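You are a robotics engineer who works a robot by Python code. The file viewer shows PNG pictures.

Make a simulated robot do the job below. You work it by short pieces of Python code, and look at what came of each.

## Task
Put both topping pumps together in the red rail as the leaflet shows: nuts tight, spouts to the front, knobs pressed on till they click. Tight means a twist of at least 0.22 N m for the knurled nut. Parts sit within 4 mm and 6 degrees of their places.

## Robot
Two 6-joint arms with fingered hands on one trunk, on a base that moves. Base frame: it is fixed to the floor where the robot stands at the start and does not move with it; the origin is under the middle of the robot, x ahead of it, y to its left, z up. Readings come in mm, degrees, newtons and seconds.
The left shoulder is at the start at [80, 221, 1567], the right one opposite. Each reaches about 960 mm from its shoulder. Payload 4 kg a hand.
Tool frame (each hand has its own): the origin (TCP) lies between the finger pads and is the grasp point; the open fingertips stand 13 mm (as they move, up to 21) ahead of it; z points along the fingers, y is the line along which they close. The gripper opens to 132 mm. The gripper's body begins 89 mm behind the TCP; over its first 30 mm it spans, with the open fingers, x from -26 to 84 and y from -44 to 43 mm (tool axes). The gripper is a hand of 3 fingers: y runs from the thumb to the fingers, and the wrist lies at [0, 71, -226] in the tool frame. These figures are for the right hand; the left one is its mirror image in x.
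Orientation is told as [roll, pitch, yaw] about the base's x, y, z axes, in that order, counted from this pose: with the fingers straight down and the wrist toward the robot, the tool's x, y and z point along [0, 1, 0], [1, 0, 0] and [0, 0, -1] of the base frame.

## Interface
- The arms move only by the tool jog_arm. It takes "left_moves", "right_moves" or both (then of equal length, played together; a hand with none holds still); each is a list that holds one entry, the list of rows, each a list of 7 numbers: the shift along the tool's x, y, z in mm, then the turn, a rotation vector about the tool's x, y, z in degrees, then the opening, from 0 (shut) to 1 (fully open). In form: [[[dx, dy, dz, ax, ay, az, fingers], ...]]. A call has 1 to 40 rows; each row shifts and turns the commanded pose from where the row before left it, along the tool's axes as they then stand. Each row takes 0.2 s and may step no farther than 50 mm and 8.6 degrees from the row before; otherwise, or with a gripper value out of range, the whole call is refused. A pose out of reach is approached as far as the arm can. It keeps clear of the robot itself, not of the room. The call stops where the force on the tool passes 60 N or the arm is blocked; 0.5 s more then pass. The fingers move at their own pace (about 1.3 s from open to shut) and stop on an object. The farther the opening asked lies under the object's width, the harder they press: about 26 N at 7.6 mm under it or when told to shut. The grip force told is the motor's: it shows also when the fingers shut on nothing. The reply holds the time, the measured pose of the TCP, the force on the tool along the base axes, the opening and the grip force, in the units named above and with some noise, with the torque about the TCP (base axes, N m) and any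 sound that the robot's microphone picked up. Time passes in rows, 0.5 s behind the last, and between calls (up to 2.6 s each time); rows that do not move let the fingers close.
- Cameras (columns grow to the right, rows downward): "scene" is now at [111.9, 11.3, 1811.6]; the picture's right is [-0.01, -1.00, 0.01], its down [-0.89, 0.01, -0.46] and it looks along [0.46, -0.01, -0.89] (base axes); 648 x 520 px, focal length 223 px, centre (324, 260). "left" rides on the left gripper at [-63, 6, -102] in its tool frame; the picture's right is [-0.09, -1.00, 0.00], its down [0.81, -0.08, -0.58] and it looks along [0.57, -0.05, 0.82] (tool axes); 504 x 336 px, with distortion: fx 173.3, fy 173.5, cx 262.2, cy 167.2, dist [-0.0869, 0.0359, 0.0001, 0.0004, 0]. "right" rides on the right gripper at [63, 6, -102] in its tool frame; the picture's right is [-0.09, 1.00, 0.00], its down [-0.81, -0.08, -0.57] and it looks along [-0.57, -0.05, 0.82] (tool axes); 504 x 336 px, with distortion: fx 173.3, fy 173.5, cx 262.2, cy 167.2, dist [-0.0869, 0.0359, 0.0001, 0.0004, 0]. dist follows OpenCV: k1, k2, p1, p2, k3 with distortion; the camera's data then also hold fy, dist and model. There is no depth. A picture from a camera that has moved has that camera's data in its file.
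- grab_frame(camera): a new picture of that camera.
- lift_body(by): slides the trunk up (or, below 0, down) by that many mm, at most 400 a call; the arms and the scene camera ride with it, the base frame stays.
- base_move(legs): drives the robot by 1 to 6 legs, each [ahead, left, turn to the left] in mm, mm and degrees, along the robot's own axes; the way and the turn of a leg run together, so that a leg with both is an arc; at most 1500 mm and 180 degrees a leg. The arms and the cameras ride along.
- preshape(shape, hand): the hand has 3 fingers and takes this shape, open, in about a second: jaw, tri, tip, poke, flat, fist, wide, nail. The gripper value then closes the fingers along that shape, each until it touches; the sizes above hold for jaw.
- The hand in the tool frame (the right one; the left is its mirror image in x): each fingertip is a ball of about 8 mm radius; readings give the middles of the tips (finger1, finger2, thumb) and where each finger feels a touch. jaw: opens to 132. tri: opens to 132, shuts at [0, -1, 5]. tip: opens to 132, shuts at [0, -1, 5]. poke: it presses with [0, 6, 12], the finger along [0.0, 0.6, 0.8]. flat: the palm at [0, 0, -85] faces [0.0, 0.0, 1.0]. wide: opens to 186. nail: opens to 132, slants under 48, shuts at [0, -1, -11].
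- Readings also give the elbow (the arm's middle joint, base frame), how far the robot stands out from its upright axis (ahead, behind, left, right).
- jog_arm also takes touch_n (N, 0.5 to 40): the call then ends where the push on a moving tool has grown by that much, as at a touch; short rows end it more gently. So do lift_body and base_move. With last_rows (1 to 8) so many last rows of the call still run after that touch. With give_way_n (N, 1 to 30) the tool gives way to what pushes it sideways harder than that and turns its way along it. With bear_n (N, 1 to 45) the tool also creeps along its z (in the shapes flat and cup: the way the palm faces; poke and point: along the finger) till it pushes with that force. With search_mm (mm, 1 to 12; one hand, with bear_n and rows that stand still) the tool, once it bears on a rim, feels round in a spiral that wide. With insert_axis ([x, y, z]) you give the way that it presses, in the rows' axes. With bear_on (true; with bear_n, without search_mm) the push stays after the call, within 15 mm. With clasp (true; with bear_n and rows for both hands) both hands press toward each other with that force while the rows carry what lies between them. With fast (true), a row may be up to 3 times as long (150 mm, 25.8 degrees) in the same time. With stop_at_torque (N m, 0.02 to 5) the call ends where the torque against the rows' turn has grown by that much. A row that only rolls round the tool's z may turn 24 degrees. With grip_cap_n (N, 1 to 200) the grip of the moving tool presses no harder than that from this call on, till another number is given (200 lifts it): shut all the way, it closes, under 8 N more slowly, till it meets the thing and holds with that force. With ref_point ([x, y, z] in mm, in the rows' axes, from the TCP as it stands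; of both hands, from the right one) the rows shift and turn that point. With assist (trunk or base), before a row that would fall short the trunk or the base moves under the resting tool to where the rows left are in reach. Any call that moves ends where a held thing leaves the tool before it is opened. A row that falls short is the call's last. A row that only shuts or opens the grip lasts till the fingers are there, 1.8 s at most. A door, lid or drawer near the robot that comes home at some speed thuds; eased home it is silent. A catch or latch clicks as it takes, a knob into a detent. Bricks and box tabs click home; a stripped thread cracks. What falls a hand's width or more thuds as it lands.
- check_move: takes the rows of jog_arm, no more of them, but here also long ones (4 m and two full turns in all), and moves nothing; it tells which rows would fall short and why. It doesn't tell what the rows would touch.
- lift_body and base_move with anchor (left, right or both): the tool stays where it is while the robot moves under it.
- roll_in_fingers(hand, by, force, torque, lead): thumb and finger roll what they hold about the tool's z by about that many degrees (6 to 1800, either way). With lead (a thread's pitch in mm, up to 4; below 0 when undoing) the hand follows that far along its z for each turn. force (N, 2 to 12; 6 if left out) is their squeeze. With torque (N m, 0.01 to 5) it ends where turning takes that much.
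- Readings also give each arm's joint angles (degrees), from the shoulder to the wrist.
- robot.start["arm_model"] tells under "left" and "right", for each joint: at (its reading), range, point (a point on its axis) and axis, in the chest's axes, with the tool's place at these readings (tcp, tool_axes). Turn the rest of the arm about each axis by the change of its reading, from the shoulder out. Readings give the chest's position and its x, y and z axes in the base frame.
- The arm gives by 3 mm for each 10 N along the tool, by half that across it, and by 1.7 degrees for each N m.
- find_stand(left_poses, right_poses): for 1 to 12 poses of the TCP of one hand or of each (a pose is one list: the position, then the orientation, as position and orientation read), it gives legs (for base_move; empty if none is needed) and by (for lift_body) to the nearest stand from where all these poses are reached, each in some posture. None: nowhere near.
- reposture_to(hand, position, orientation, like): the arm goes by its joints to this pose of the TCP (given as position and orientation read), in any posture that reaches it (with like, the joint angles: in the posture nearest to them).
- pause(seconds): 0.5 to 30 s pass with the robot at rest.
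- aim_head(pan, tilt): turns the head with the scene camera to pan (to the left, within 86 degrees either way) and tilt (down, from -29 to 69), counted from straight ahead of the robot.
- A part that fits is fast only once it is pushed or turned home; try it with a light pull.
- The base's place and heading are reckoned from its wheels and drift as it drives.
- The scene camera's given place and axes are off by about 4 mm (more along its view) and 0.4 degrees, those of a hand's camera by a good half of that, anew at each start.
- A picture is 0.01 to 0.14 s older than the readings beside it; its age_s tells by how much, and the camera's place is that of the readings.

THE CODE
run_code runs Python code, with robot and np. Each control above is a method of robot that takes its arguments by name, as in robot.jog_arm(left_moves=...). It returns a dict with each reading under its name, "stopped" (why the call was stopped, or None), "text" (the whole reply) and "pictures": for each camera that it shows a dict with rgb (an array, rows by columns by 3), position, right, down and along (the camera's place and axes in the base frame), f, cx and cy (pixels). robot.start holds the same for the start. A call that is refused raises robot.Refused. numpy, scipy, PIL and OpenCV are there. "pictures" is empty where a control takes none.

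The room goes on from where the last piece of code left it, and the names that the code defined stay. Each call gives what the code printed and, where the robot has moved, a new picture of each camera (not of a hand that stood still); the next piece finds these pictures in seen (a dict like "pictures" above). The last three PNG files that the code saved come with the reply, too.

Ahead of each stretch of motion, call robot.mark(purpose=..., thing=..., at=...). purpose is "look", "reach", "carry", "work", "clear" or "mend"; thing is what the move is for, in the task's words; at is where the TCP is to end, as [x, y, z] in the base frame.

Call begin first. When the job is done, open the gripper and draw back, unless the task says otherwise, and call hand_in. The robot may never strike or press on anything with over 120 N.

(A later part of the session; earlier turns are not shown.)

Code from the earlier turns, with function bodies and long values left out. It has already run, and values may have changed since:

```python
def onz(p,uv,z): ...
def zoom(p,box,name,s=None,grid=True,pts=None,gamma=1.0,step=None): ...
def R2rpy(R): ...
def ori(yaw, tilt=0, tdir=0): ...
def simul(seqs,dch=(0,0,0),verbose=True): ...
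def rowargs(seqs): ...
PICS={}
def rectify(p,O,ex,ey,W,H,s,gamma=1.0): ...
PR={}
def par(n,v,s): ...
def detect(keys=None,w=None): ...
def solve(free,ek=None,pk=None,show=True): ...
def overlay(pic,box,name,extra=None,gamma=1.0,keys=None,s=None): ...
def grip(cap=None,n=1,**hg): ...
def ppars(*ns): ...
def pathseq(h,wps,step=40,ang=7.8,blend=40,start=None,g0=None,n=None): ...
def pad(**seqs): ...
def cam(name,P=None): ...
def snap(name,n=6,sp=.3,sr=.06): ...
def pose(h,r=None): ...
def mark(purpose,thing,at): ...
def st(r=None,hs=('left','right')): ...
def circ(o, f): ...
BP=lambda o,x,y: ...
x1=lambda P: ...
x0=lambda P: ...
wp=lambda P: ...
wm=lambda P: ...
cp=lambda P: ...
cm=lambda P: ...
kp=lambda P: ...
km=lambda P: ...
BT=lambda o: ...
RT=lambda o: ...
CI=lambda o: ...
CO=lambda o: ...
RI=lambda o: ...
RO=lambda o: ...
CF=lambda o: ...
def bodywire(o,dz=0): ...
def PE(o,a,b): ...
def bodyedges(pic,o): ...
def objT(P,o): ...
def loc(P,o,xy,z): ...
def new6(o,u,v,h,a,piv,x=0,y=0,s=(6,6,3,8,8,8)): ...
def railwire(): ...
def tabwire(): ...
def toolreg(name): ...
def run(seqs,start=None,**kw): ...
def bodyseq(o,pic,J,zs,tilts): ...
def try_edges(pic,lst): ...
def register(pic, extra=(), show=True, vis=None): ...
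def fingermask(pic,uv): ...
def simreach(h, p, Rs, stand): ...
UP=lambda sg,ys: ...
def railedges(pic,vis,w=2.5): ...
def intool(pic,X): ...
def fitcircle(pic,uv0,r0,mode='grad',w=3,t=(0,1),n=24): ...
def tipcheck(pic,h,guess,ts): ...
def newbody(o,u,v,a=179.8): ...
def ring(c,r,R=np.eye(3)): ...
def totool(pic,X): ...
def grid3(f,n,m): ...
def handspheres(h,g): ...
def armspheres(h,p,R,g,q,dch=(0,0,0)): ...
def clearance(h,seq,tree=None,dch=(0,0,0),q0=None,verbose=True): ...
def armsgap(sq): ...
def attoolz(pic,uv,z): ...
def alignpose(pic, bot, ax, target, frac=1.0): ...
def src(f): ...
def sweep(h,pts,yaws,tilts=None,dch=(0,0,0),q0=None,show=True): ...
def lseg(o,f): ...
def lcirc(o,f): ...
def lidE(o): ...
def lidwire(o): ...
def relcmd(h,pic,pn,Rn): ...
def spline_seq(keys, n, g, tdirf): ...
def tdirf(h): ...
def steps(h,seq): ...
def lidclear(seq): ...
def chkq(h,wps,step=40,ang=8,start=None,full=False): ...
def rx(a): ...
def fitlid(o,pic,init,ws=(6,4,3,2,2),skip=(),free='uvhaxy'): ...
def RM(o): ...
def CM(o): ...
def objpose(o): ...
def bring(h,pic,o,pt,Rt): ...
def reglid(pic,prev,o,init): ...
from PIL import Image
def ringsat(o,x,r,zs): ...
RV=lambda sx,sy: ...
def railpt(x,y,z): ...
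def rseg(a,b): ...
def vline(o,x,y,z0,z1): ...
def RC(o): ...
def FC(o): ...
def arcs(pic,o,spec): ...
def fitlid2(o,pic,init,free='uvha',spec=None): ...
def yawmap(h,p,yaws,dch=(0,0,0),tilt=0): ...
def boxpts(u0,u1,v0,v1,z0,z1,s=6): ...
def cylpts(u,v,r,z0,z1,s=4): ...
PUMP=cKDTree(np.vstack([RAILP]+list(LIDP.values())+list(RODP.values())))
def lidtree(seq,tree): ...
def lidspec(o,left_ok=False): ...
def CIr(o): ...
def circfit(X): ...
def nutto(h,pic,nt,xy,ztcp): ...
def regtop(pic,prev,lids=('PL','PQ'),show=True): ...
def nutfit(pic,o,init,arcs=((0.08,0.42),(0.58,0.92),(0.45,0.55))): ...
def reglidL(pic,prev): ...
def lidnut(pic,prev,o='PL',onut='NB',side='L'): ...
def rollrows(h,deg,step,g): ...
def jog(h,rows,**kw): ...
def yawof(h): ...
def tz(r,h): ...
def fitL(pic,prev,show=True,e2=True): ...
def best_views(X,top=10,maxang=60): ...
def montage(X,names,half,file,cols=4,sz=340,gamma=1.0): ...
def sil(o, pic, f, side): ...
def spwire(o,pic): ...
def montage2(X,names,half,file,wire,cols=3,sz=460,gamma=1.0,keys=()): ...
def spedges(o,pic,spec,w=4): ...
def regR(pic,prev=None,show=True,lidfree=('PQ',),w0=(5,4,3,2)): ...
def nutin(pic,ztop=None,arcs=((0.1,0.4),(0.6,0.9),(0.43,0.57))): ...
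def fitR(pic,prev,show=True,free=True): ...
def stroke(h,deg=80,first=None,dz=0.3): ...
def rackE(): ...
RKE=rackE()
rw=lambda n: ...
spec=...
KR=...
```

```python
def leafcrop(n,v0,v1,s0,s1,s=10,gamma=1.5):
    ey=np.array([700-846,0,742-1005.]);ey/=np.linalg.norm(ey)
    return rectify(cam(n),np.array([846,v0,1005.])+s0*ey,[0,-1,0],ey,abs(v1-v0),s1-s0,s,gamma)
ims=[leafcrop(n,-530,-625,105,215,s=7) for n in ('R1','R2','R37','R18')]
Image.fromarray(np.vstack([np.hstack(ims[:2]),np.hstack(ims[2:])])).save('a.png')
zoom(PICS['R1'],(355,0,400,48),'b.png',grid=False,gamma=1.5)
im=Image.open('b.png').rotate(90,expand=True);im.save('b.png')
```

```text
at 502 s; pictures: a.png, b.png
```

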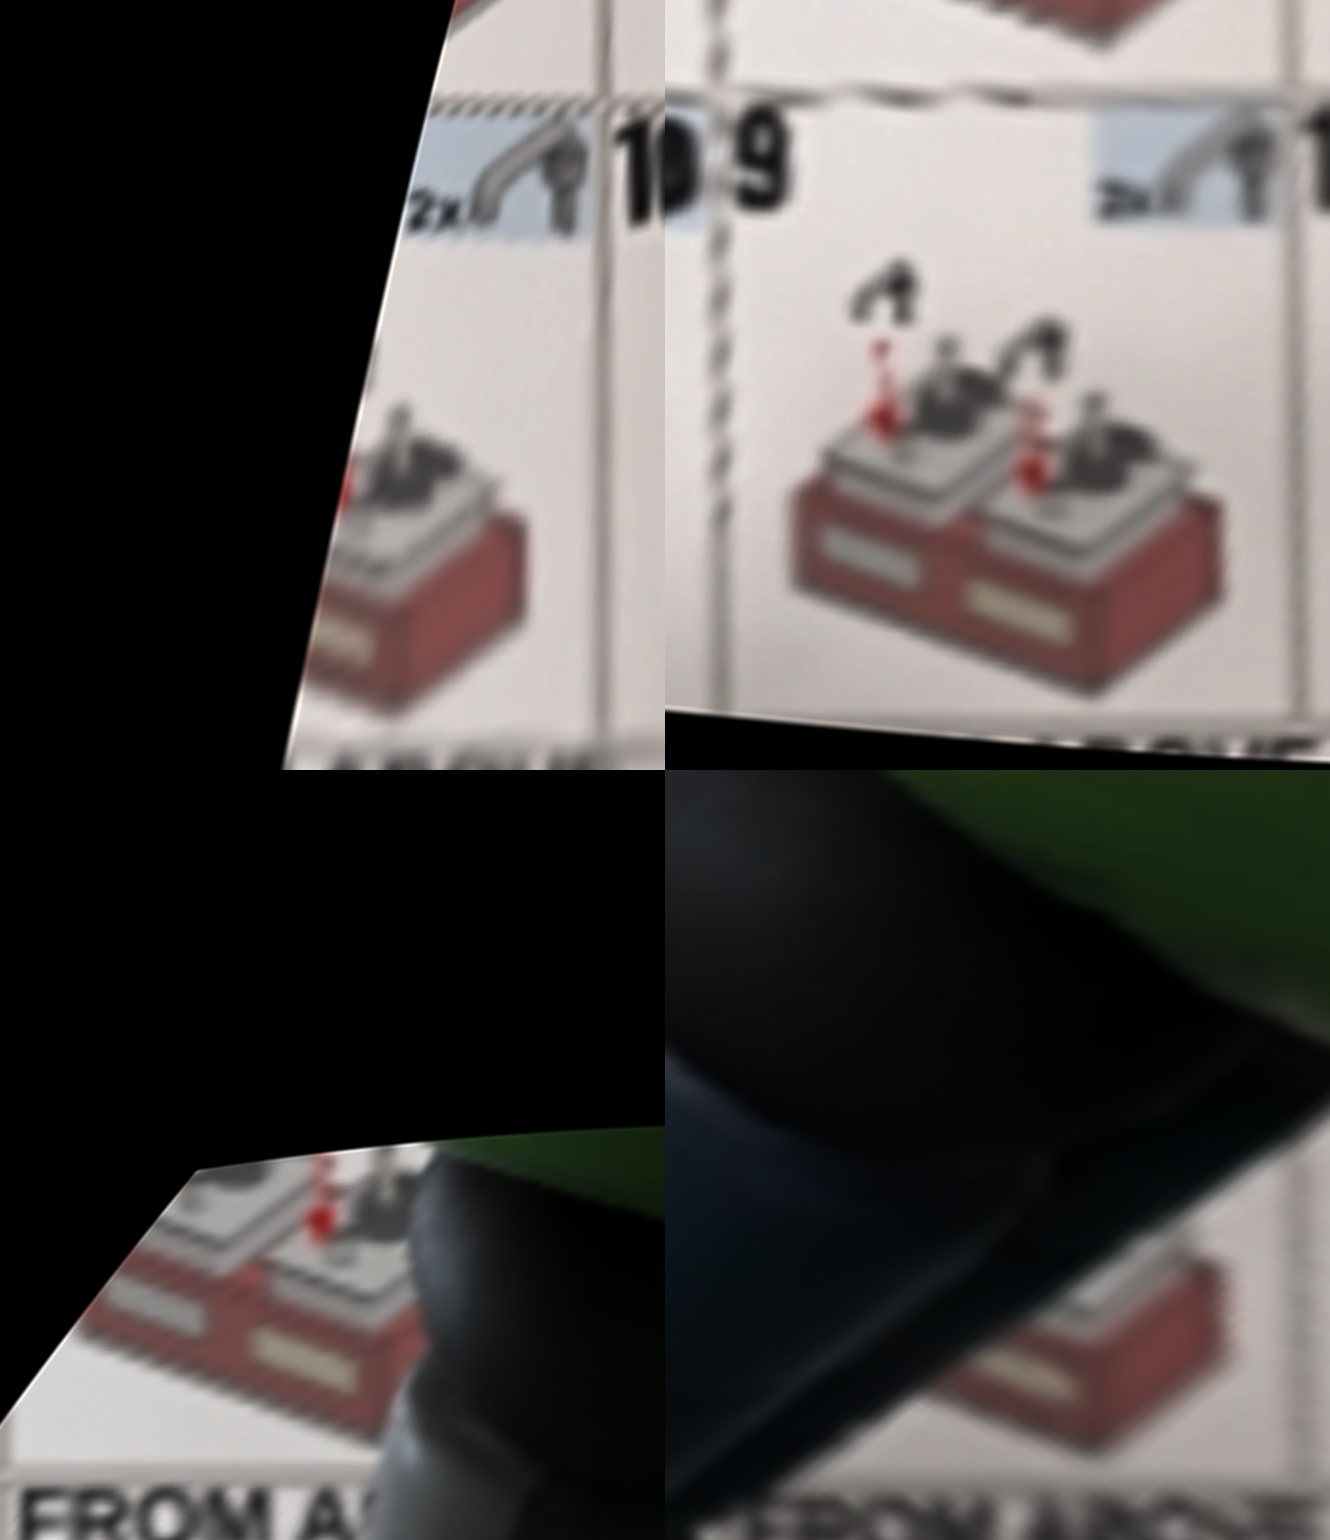

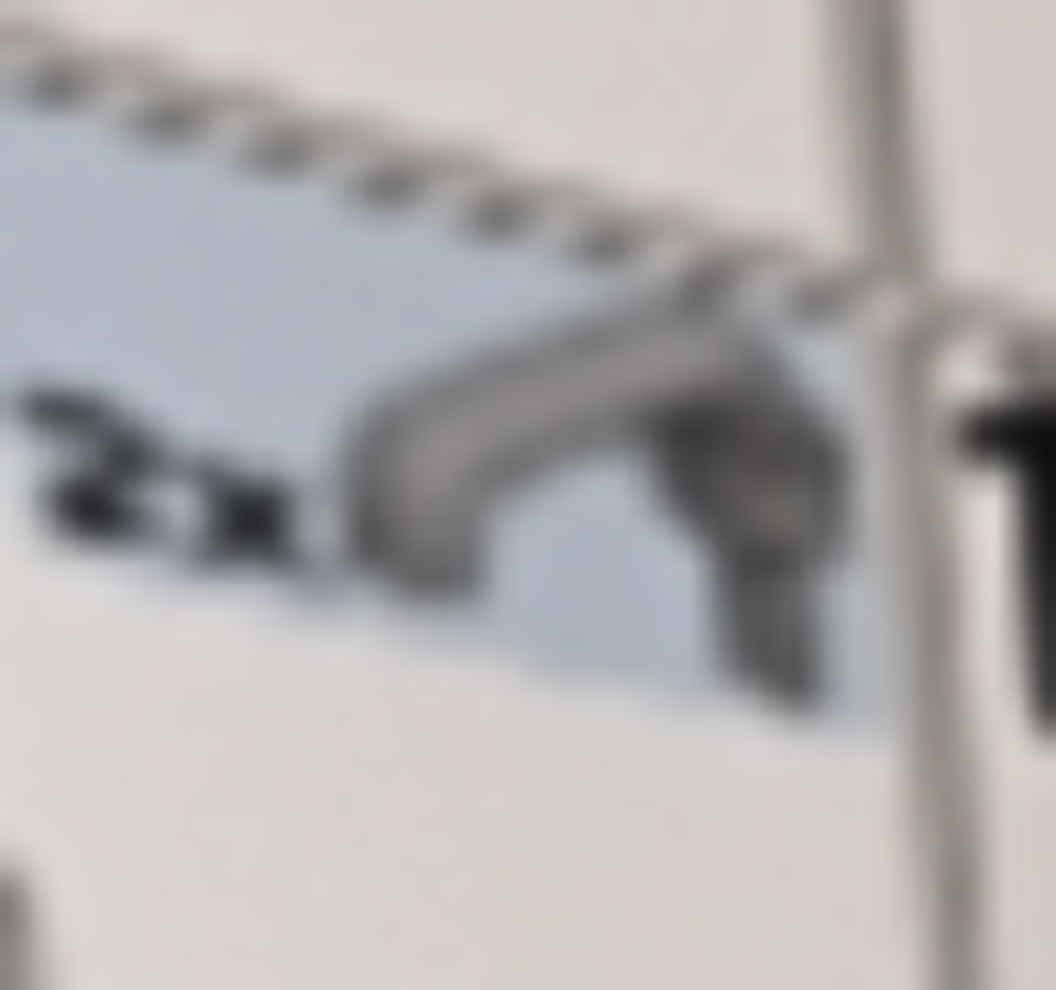

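```python
c=cam('L88');ct=onz(c,(263.8,129.8),782.5);cb=onz(c,(263.9,123.3),767.5);print(ct.round(1),cb.round(1))
spc=np.r_[(ct[:2]*2+cb[:2])/3,777]
Rg=ori(90)@rx(-0.8)
pg=spc-Rg@np.array([1,2.7,5.2])
pgL,RgL=relcmd('left','L88',pg,Rg);print(pgL.round(1),R2rpy(RgL).round(1))
pl,Rl=pose('left');pr,Rr=pose('right')
sL=[(pl,Rl,0.36)]+pathseq('left',[(pgL+[0,0,28],RgL,0.33),(pgL,RgL,0.33)],step=8,blend=10)
sR=[(pr,Rr,0.45)]+pathseq('right',[(pr+[0,0,88],None,0.45),((760,-152,968),ori(-85),0.4),((855,-132,885),ori(-90),0.34),((855,-132,830),ori(-90)@rx(-0.8),0.34)],step=30,blend=30,g0=0.45)
sq=pad(left=sL,right=sR)
simul(sq);print(armsgap(sq));clearance('right',sq['right']);clearance('right',sq['right'][4:],PUMP)
t_=robot.check_move(**rowargs(sq))['text'];print(t_[:60])
if 'every row' in t_:
    mark('reach','spouts',pgL)
    run(sq)
    snap('L89');snap('R89')
    zoom(PICS['L89'],(190,90,340,230),'a.png')
    zoom(PICS['R89'],(0,0,504,336),'b.png',s=3)
```

```text
[855.9 104.1 782.5] [856.8 104.1 767.5]
[855.4 101.6 782.4] [ 0.  -0.8 90.1]
left rows 15 min margin 22.3 at 0 [11, 23, 0, 58, 39, -93, 73] max err 0.0 end [10, 26, 0, 44, 39, -81, 70]
right rows 15 min margin 14.2 at 4 [-21, -1, 0, 114, 39, -101, 113] max err 0.0 end [-18, 26, 0, 54, 39, -71, 98]
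100.7
right leaflet clearance (34.3, [855.0, -200.0, 1057.0], np.float64(58.0)) at row 14 margin 14.2
right leaflet clearance (30.2, [679.0, -207.0, 970.0], np.float64(9.0)) at row 0 margin 14.2
every row is in reach
left fingertips at the last pose, as n
left p [855.6 101.  781.1] rpy [-0.  -0.8 90.2] F [ 0.6  0.3 -0.3] T [0.01 0.02 0.02] w 43.5 gf 0.1 q [9, 22, 0, 51, 39, -82, 72] touch None
right p [ 853.7 -131.4  830.8] rpy [ -0.6  -0.7 -89.8] F [-0.4 -0.1  0.3] T [ 0.03 -0.01 -0.01] w 46.2 gf 0.2 q [-18, 23, 0, 59, 39, -72, 98] touch None
t 506.6 stopped None chest z 1480.5
at 507 s; pictures: scene, right, left, a.png, b.png
```

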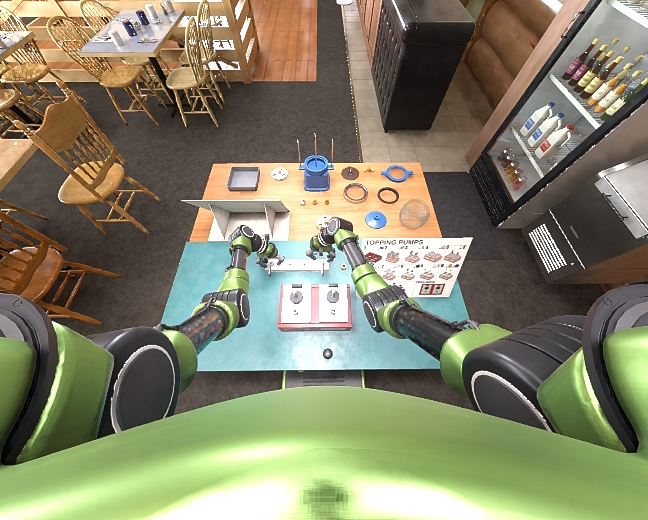

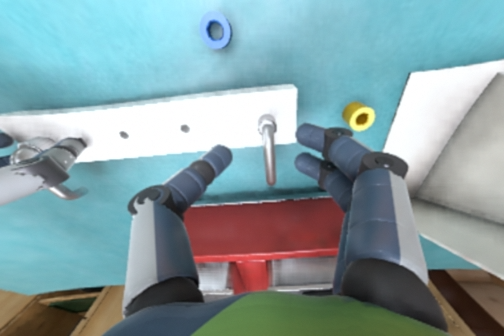

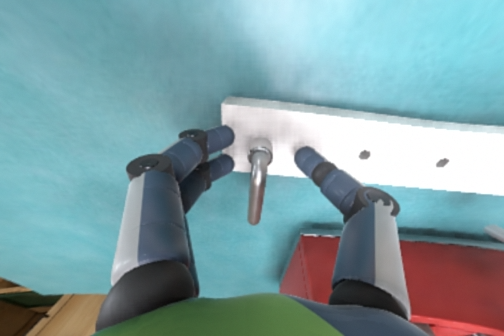

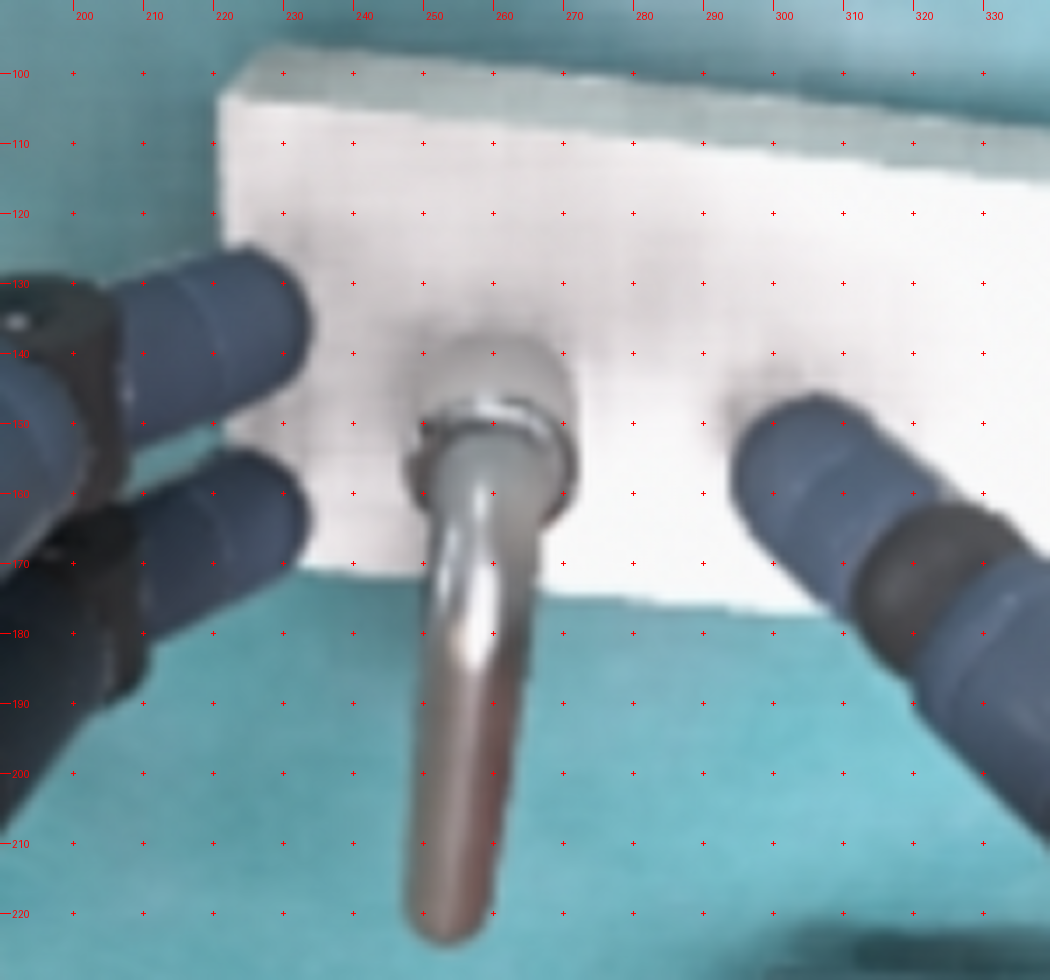

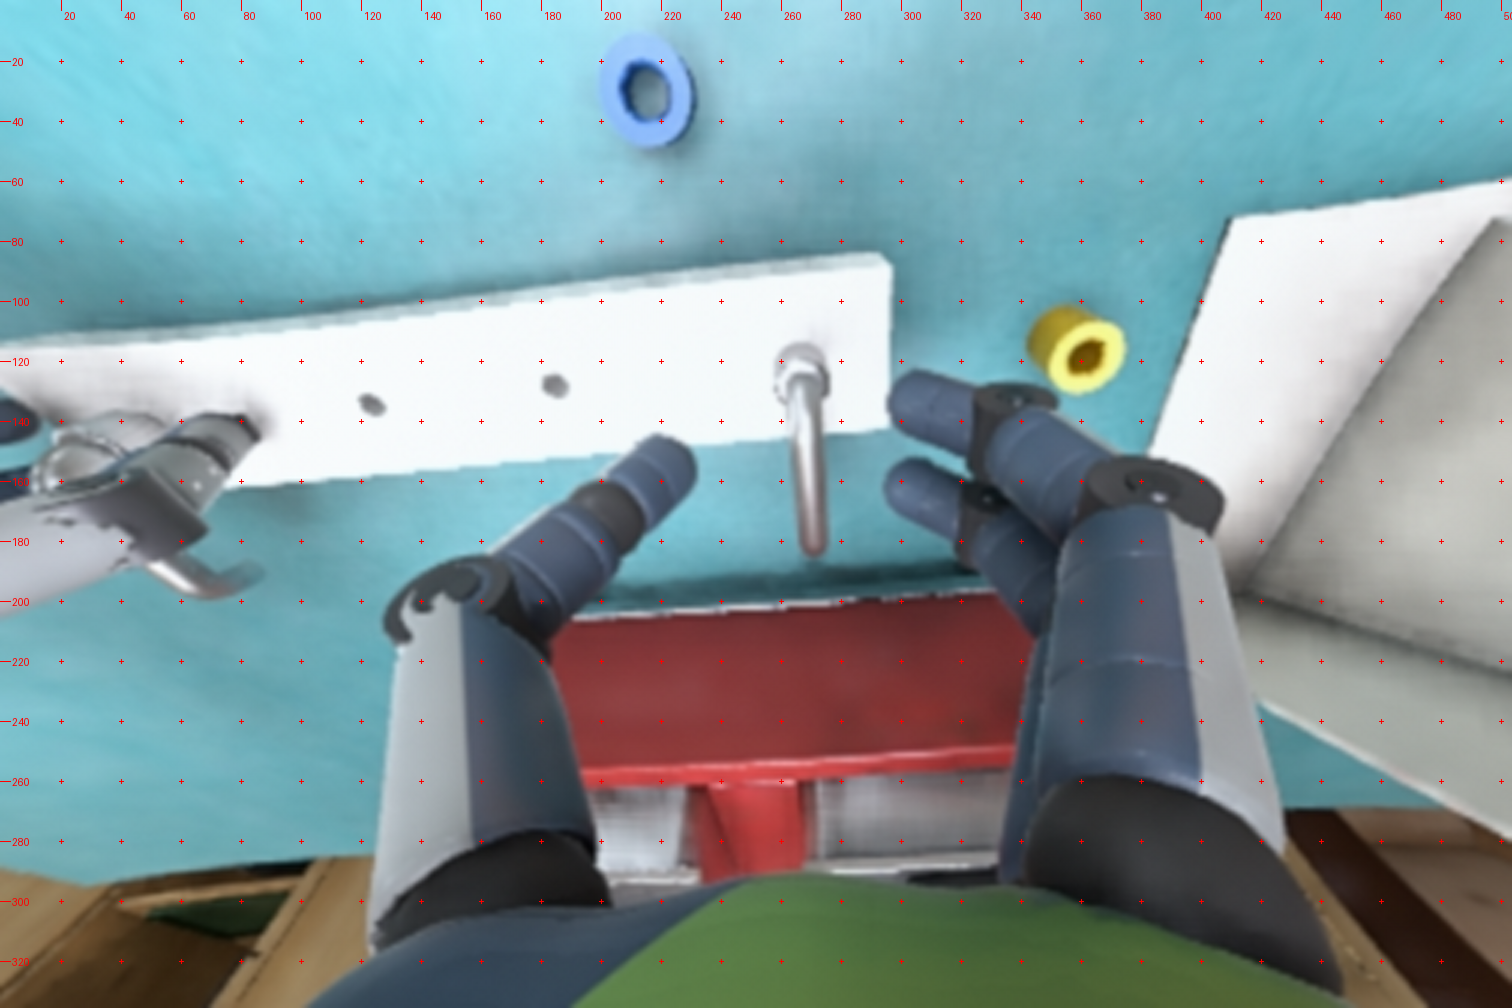

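```python
def regrack(n,sp_,init=None):
    for k in ppars(n): par(k,0 if init is None else PR[k.replace(n,init)],1.5 if '_t' in k else 0.15)
    ks=try_edges(n,[(RKE[i],a,b,m,'grad',3) for i,a,b,m in sp_])
    for w in (4,3,2): detect(ks,w=w);solve(ppars(n),ks,[],show=(w==2))
    print(n,[round(PR[k],2) for k in ppars(n)],toolreg(n)[0].round(1))
    return ks
kL=regrack('L89',[(0,.04,.07,2),(0,.14,.24,4),(0,.4,.7,6),(2,.45,.98,12),(3,.7,.95,3)],'L88')
kR=regrack('R89',[(0,.3,.65,8),(0,.78,.85,3),(2,.02,.7,14),(1,.5,.95,4)])
c=cam('L89');ct=onz(c,(259.7,157.3),782.5);print(ct.round(1),intool('L89',ct).round(1))
PR['SLu'],PR['SLv'],PR['SLh']=856.7,104.1,767.5
overlay('L89',(200,90,340,230),'a.png',keys=kL,extra=spwire('SL','L89'))
PR['SRu'],PR['SRv'],PR['SRh'],PR['SRa'],PR['SRy']=855.5,-135.5,767.5,180,3
overlay('R89',(235,80,305,195),'b.png',keys=kR,extra=spwire('SR','R89'))
zoom(PICS['R89'],(245,105,290,150),'c.png',gamma=2)
```

```text
rms px {'L89_4x': 0.89}
L89 [1.21, -1.16, 1.52, 0.01, -0.06, 0.1] [856.8  99.9 782.6]

rms px {'R89_1x': 0.58, 'R89_3x': 0.55}
R89 [-3.84, 0.12, -9.41, 0.1, 0.03, 0.29] [ 850.  -131.4  821.2]
[855.7 102.5 782.5] [[1.  2.6 0.1]]
at 507 s; pictures: a.png, b.png, c.png
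```

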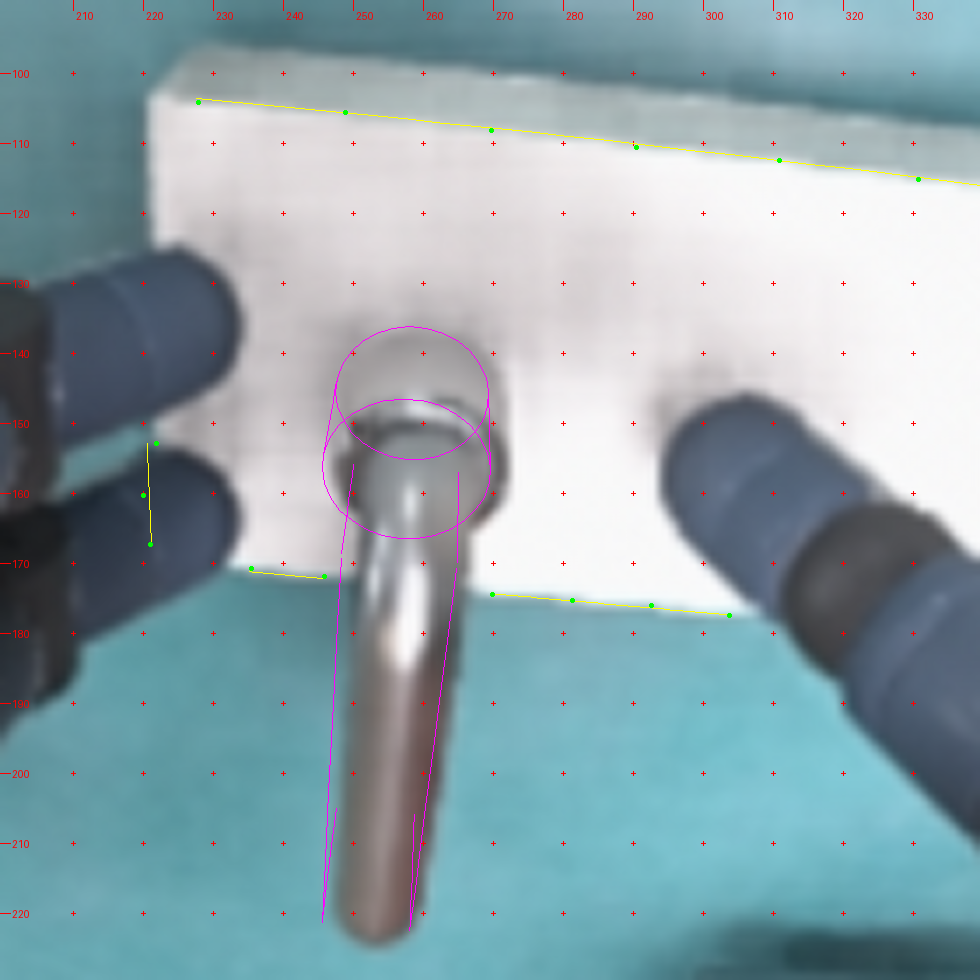

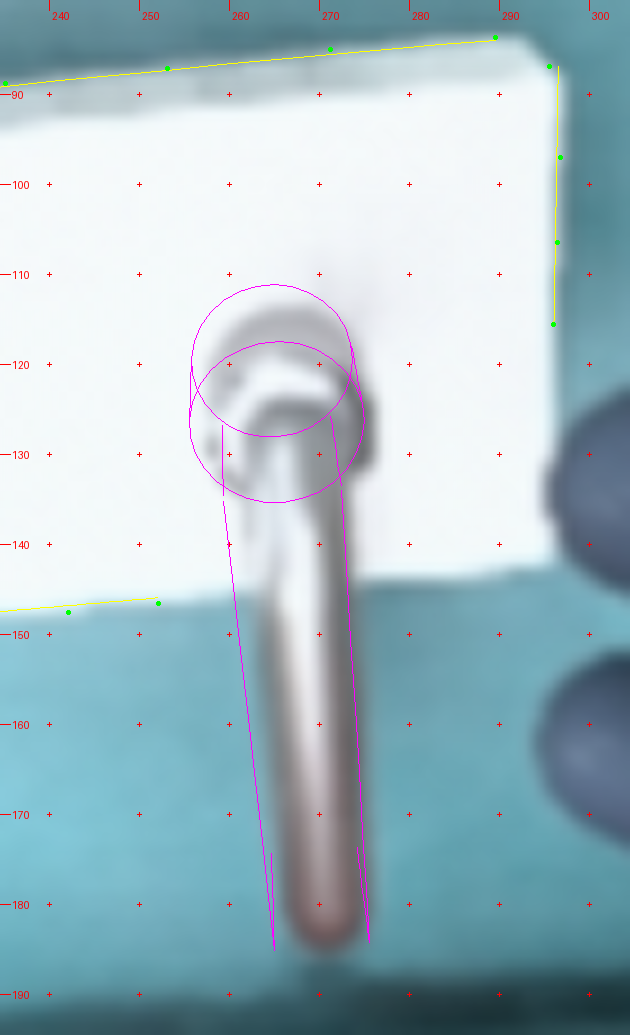

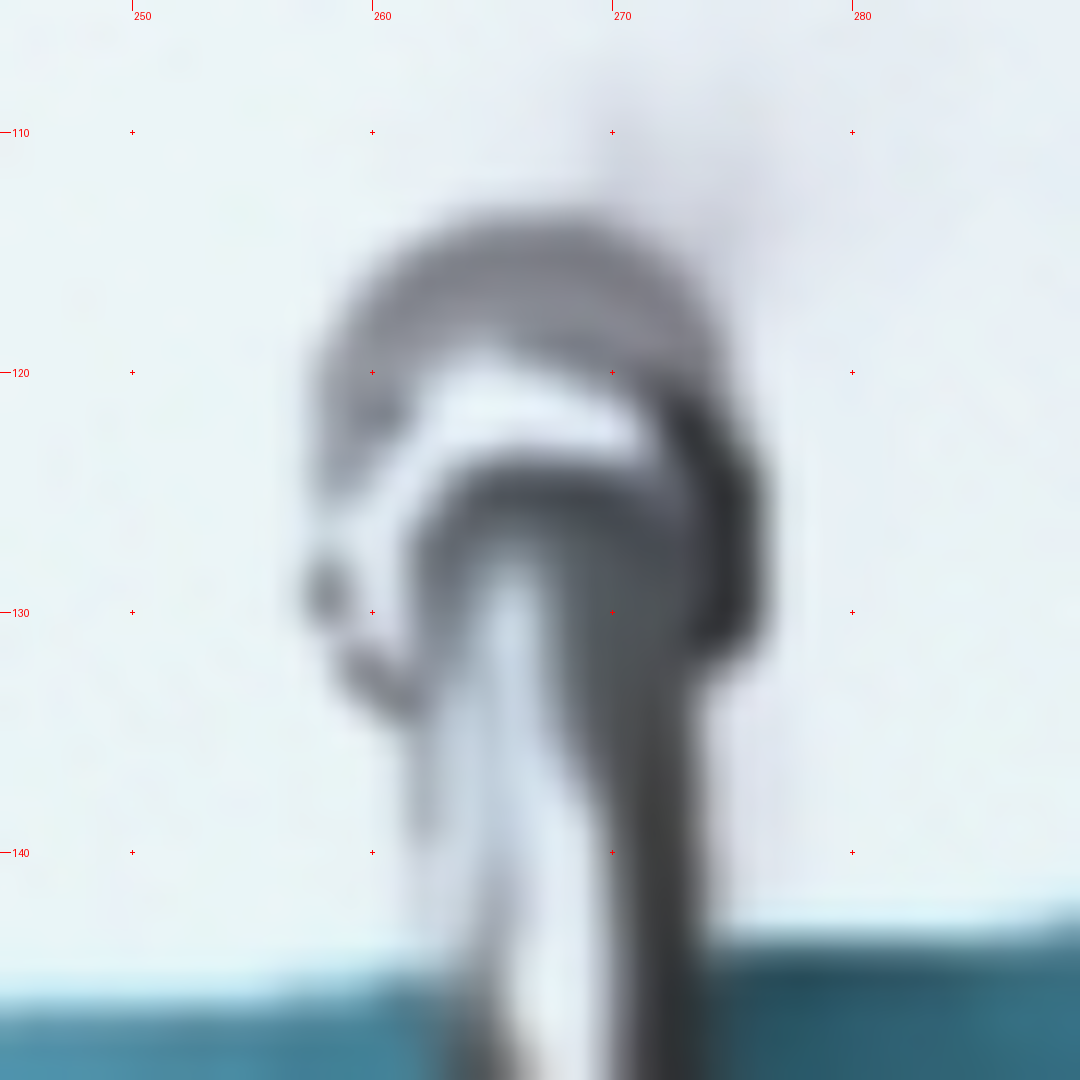

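```python
n='R89'
for k in ppars(n): par(k,0,1.5 if '_t' in k else 0.15)
PR['R89_t0']=1.0
kR=try_edges(n,[(RKE[0],.3,.65,8,'grad',2),(RKE[0],.78,.85,3,'grad',2),(RKE[2],.02,.6,12,'grad',1.5),(RKE[1],.5,.95,4,'grad',2)])
kR+=railedges(n,[(2,.15,.75,10,'ridge')],2)[:0]
for w in (2,1.5): detect(kR,w=w);solve(ppars(n),kR,[],show=True)
print([round(PR[k],2) for k in ppars(n)],toolreg(n)[0].round(1))
c=cam(n);ct=onz(c,(266.9,127.9),782.5);cb=onz(c,(266.5,121.8),767.5);print(ct.round(1),cb.round(1))
PR['SRu'],PR['SRv']=cb[:2]
overlay('R89',(190,0,390,200),'b.png',keys=kR,extra=spwire('SR','R89')+railwire())
zoom(PICS['R89'],(190,0,245,60),'a.png');zoom(PICS['R89'],(330,90,390,140),'c.png')
```

```text
rms px {}

rms px {}
[1.64, 1.31, -0.88, 0.06, -0.08, 0.15] [ 855.5 -129.9  829.8]
[ 855.3 -135.3  782.5] [ 855.6 -135.4  767.5]
at 507 s; pictures: b.png, a.png, c.png
```

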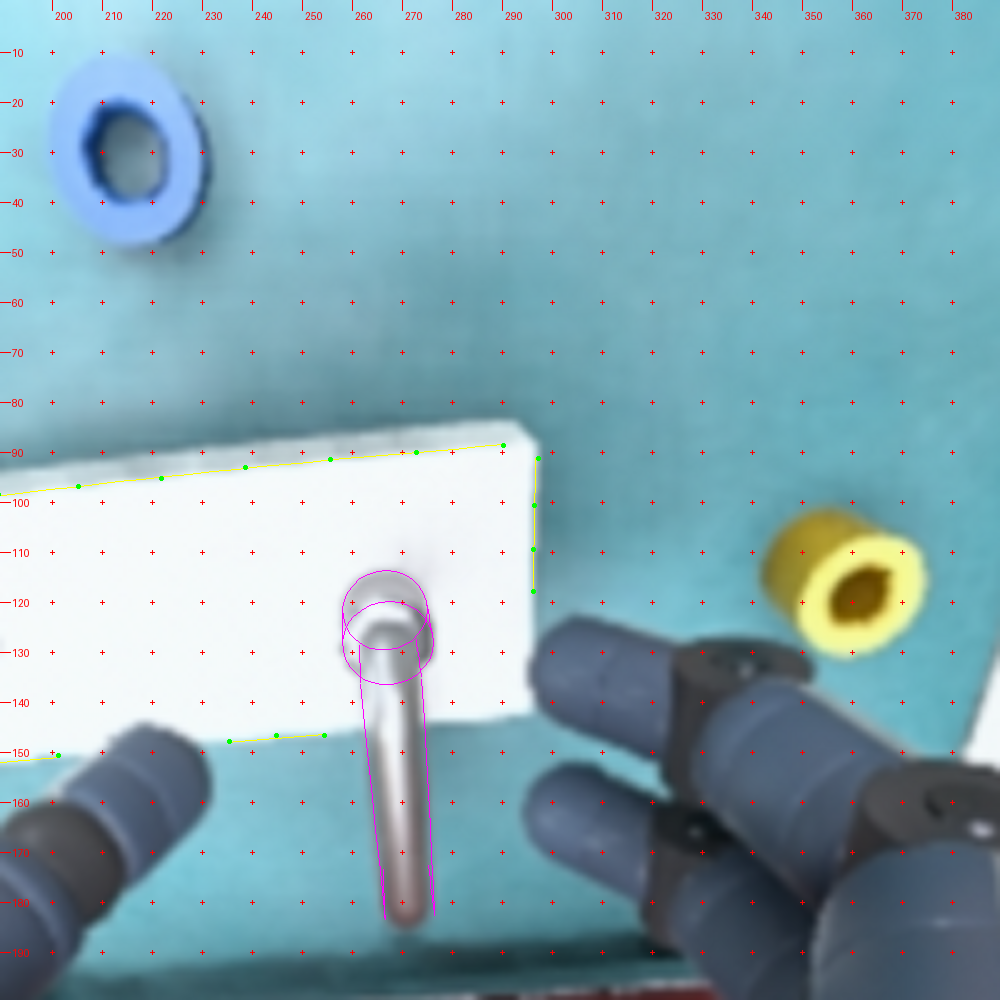

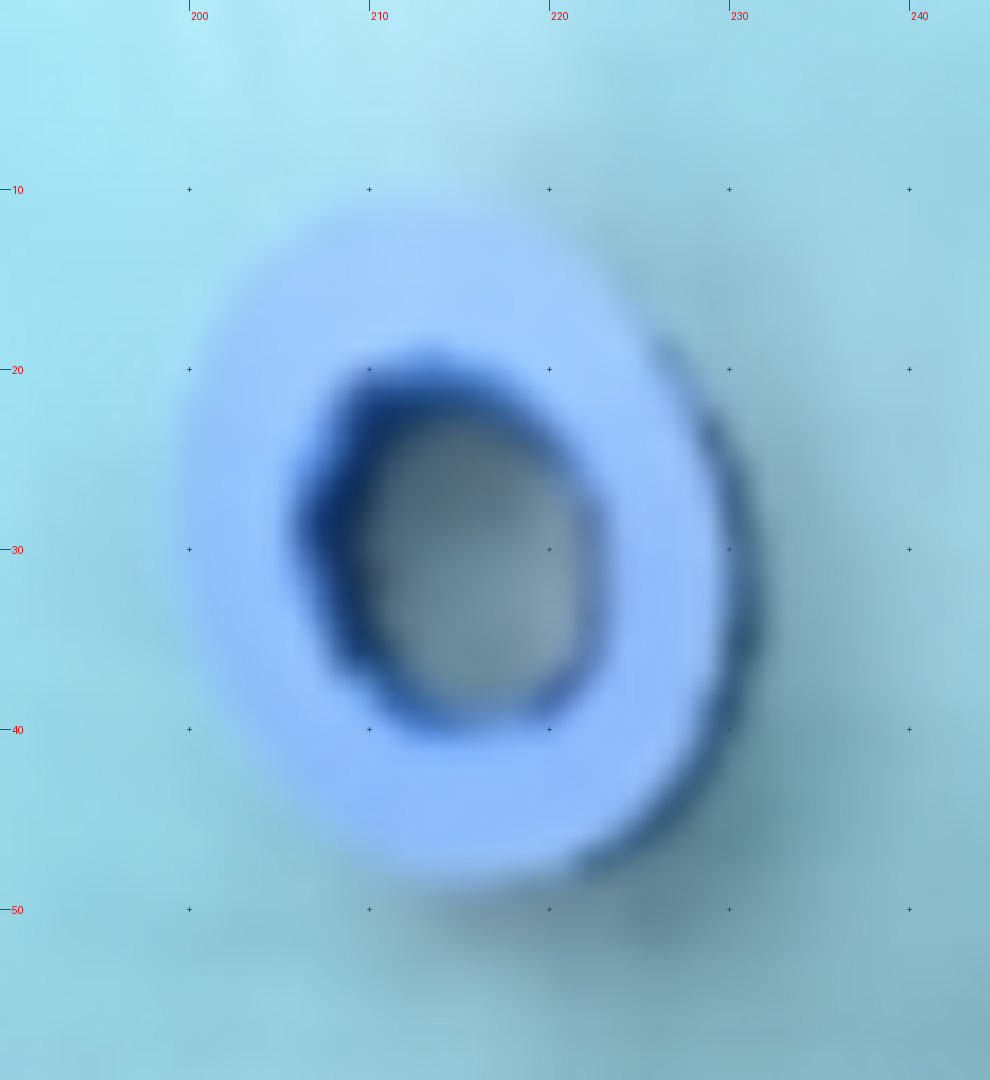

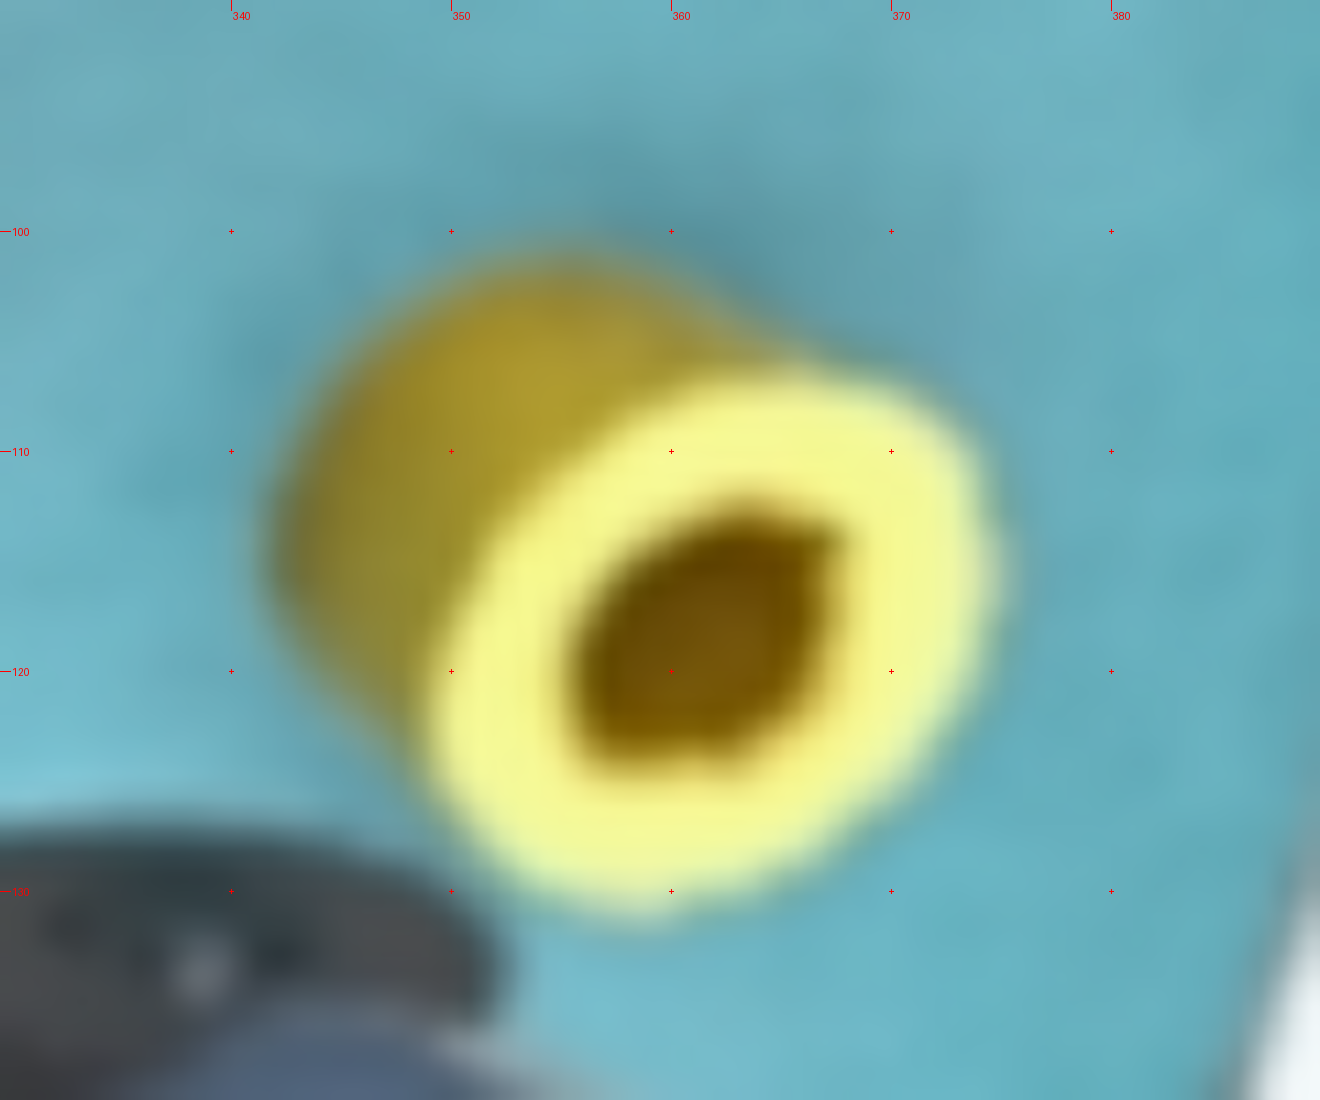

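```python
spc=np.array([855.4,-135.3,777]);Rg=ori(-90)@rx(-0.8)
pg=spc-Rg@np.array([-0.9,3.7,5.2])
pgR,RgR=relcmd('right','R89',pg,Rg);pgR[2]=782.3;print(pgR.round(1),R2rpy(RgR).round(1))
mark('reach','right spout',pgR)
sq={'right':pathseq('right',[(pgR+[0,0,28],RgR,0.33),(pgR,RgR,0.33)],step=10,blend=10)}
simul(sq);print(armsgap(sq));clearance('right',sq['right'])
run(sq)
snap('R90');kR=regrack('R90',[(0,.3,.6,6),(0,.78,.85,3),(2,.02,.5,12),(1,.7,.95,3)],'R89')
overlay('R90',(200,90,340,230),'a.png',keys=kR,extra=spwire('SR','R90'))
print(intool('R90',spc).round(1))
```

```text
[ 854.5 -132.9  782.3] [ -0.1  -0.8 -89.8]
right rows 7 min margin 36.1 at 6 [-18, 30, 0, 38, 42, -62, 89] max err 0.0 end [-18, 30, 0, 38, 42, -62, 89]
91.9
right leaflet clearance (19.2, [855.0, -201.0, 1009.0], np.float64(58.0)) at row 6 margin 7.1
right p [ 856.  -133.1  781.1] rpy [ -0.1  -0.7 -89.9] F [ 0.3 -1.   0.4] T [-0.02 -0.   -0.01] w 45.2 gf 0.1 q [-17, 27, 0, 44, 42, -64, 90] touch None
t 508.6 stopped None chest z 1480.5

rms px {}
R90 [-0.05, 1.72, 0.81, -0.0, -0.04, 0.17] [ 855.9 -131.3  781.9]
[[-0.5  3.9  5. ]]
at 509 s; pictures: scene, right, a.png
```

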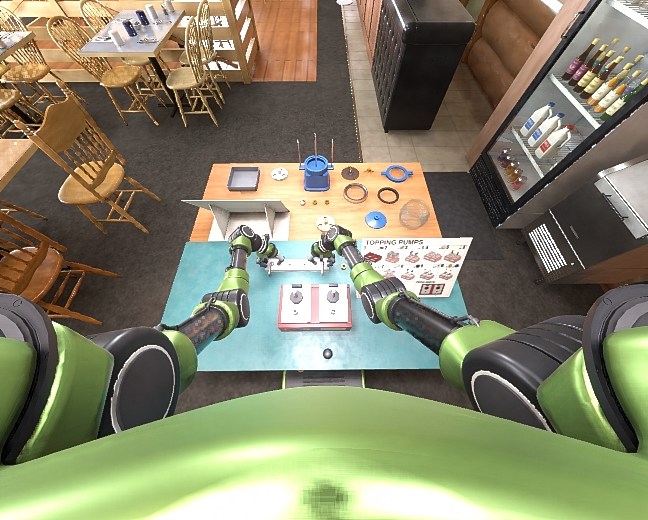

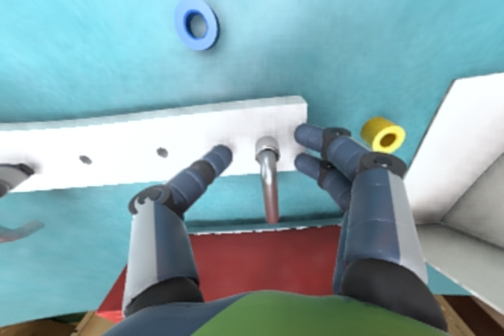

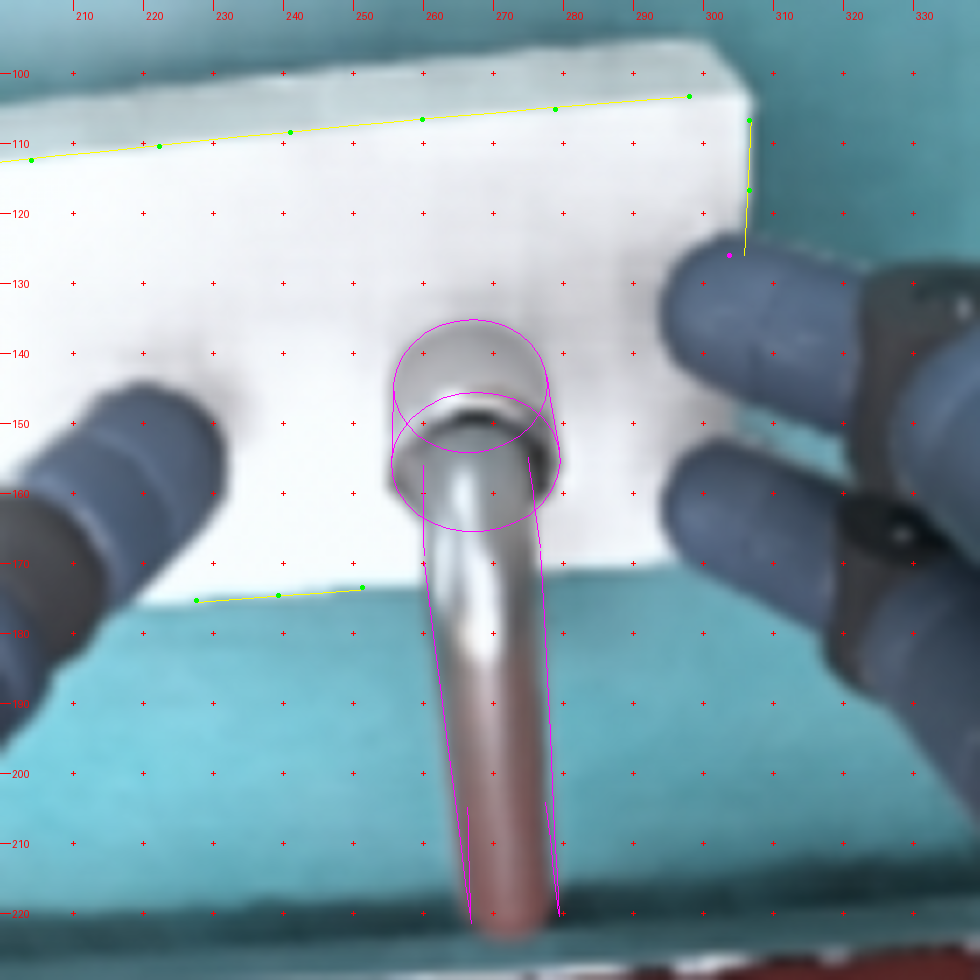

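```python
grip(cap=10,left=0.0,right=0.0)
snap('L91');snap('R91')
zoom(PICS['L91'],(200,90,340,230),'a.png');zoom(PICS['R91'],(200,90,340,230),'b.png')
```

```text
left p [855.6 100.9 781.1] rpy [-0.  -0.8 90.2] F [ 0.2 -0.1  0.1] T [ 0.01  0.01 -0.04] w 8.5 gf 6.2 q [9, 22, 0, 51, 39, -82, 72] touch [[-7.6, 9.7, 4.2], [7.0, 7.8, 5.0], [-0.7, -5.3, 3.8]]
right p [ 856.6 -133.6  780.5] rpy [ -0.1  -0.7 -89.9] F [ 0.2 -0.2  0.3] T [ 0.01 -0.03 -0.01] w 12.0 gf 10.1 q [-17, 27, 0, 44, 42, -64, 90] touch [[6.1, 6.6, 4.9], [-6.3, 8.3, 3.9], [-0.1, -7.7, 3.4]]
t 510.8 stopped None chest z 1480.5
left tips [[-11.6, 14.1, 4.8], [12.1, 11.7, 5.1], [0.0, -12.1, 4.3]]
right tips [[12.9, 11.6, 5.0], [-11.2, 11.3, 4.9], [-0.2, -13.4, 3.4]]
at 511 s; pictures: scene, right, left, a.png, b.png
```

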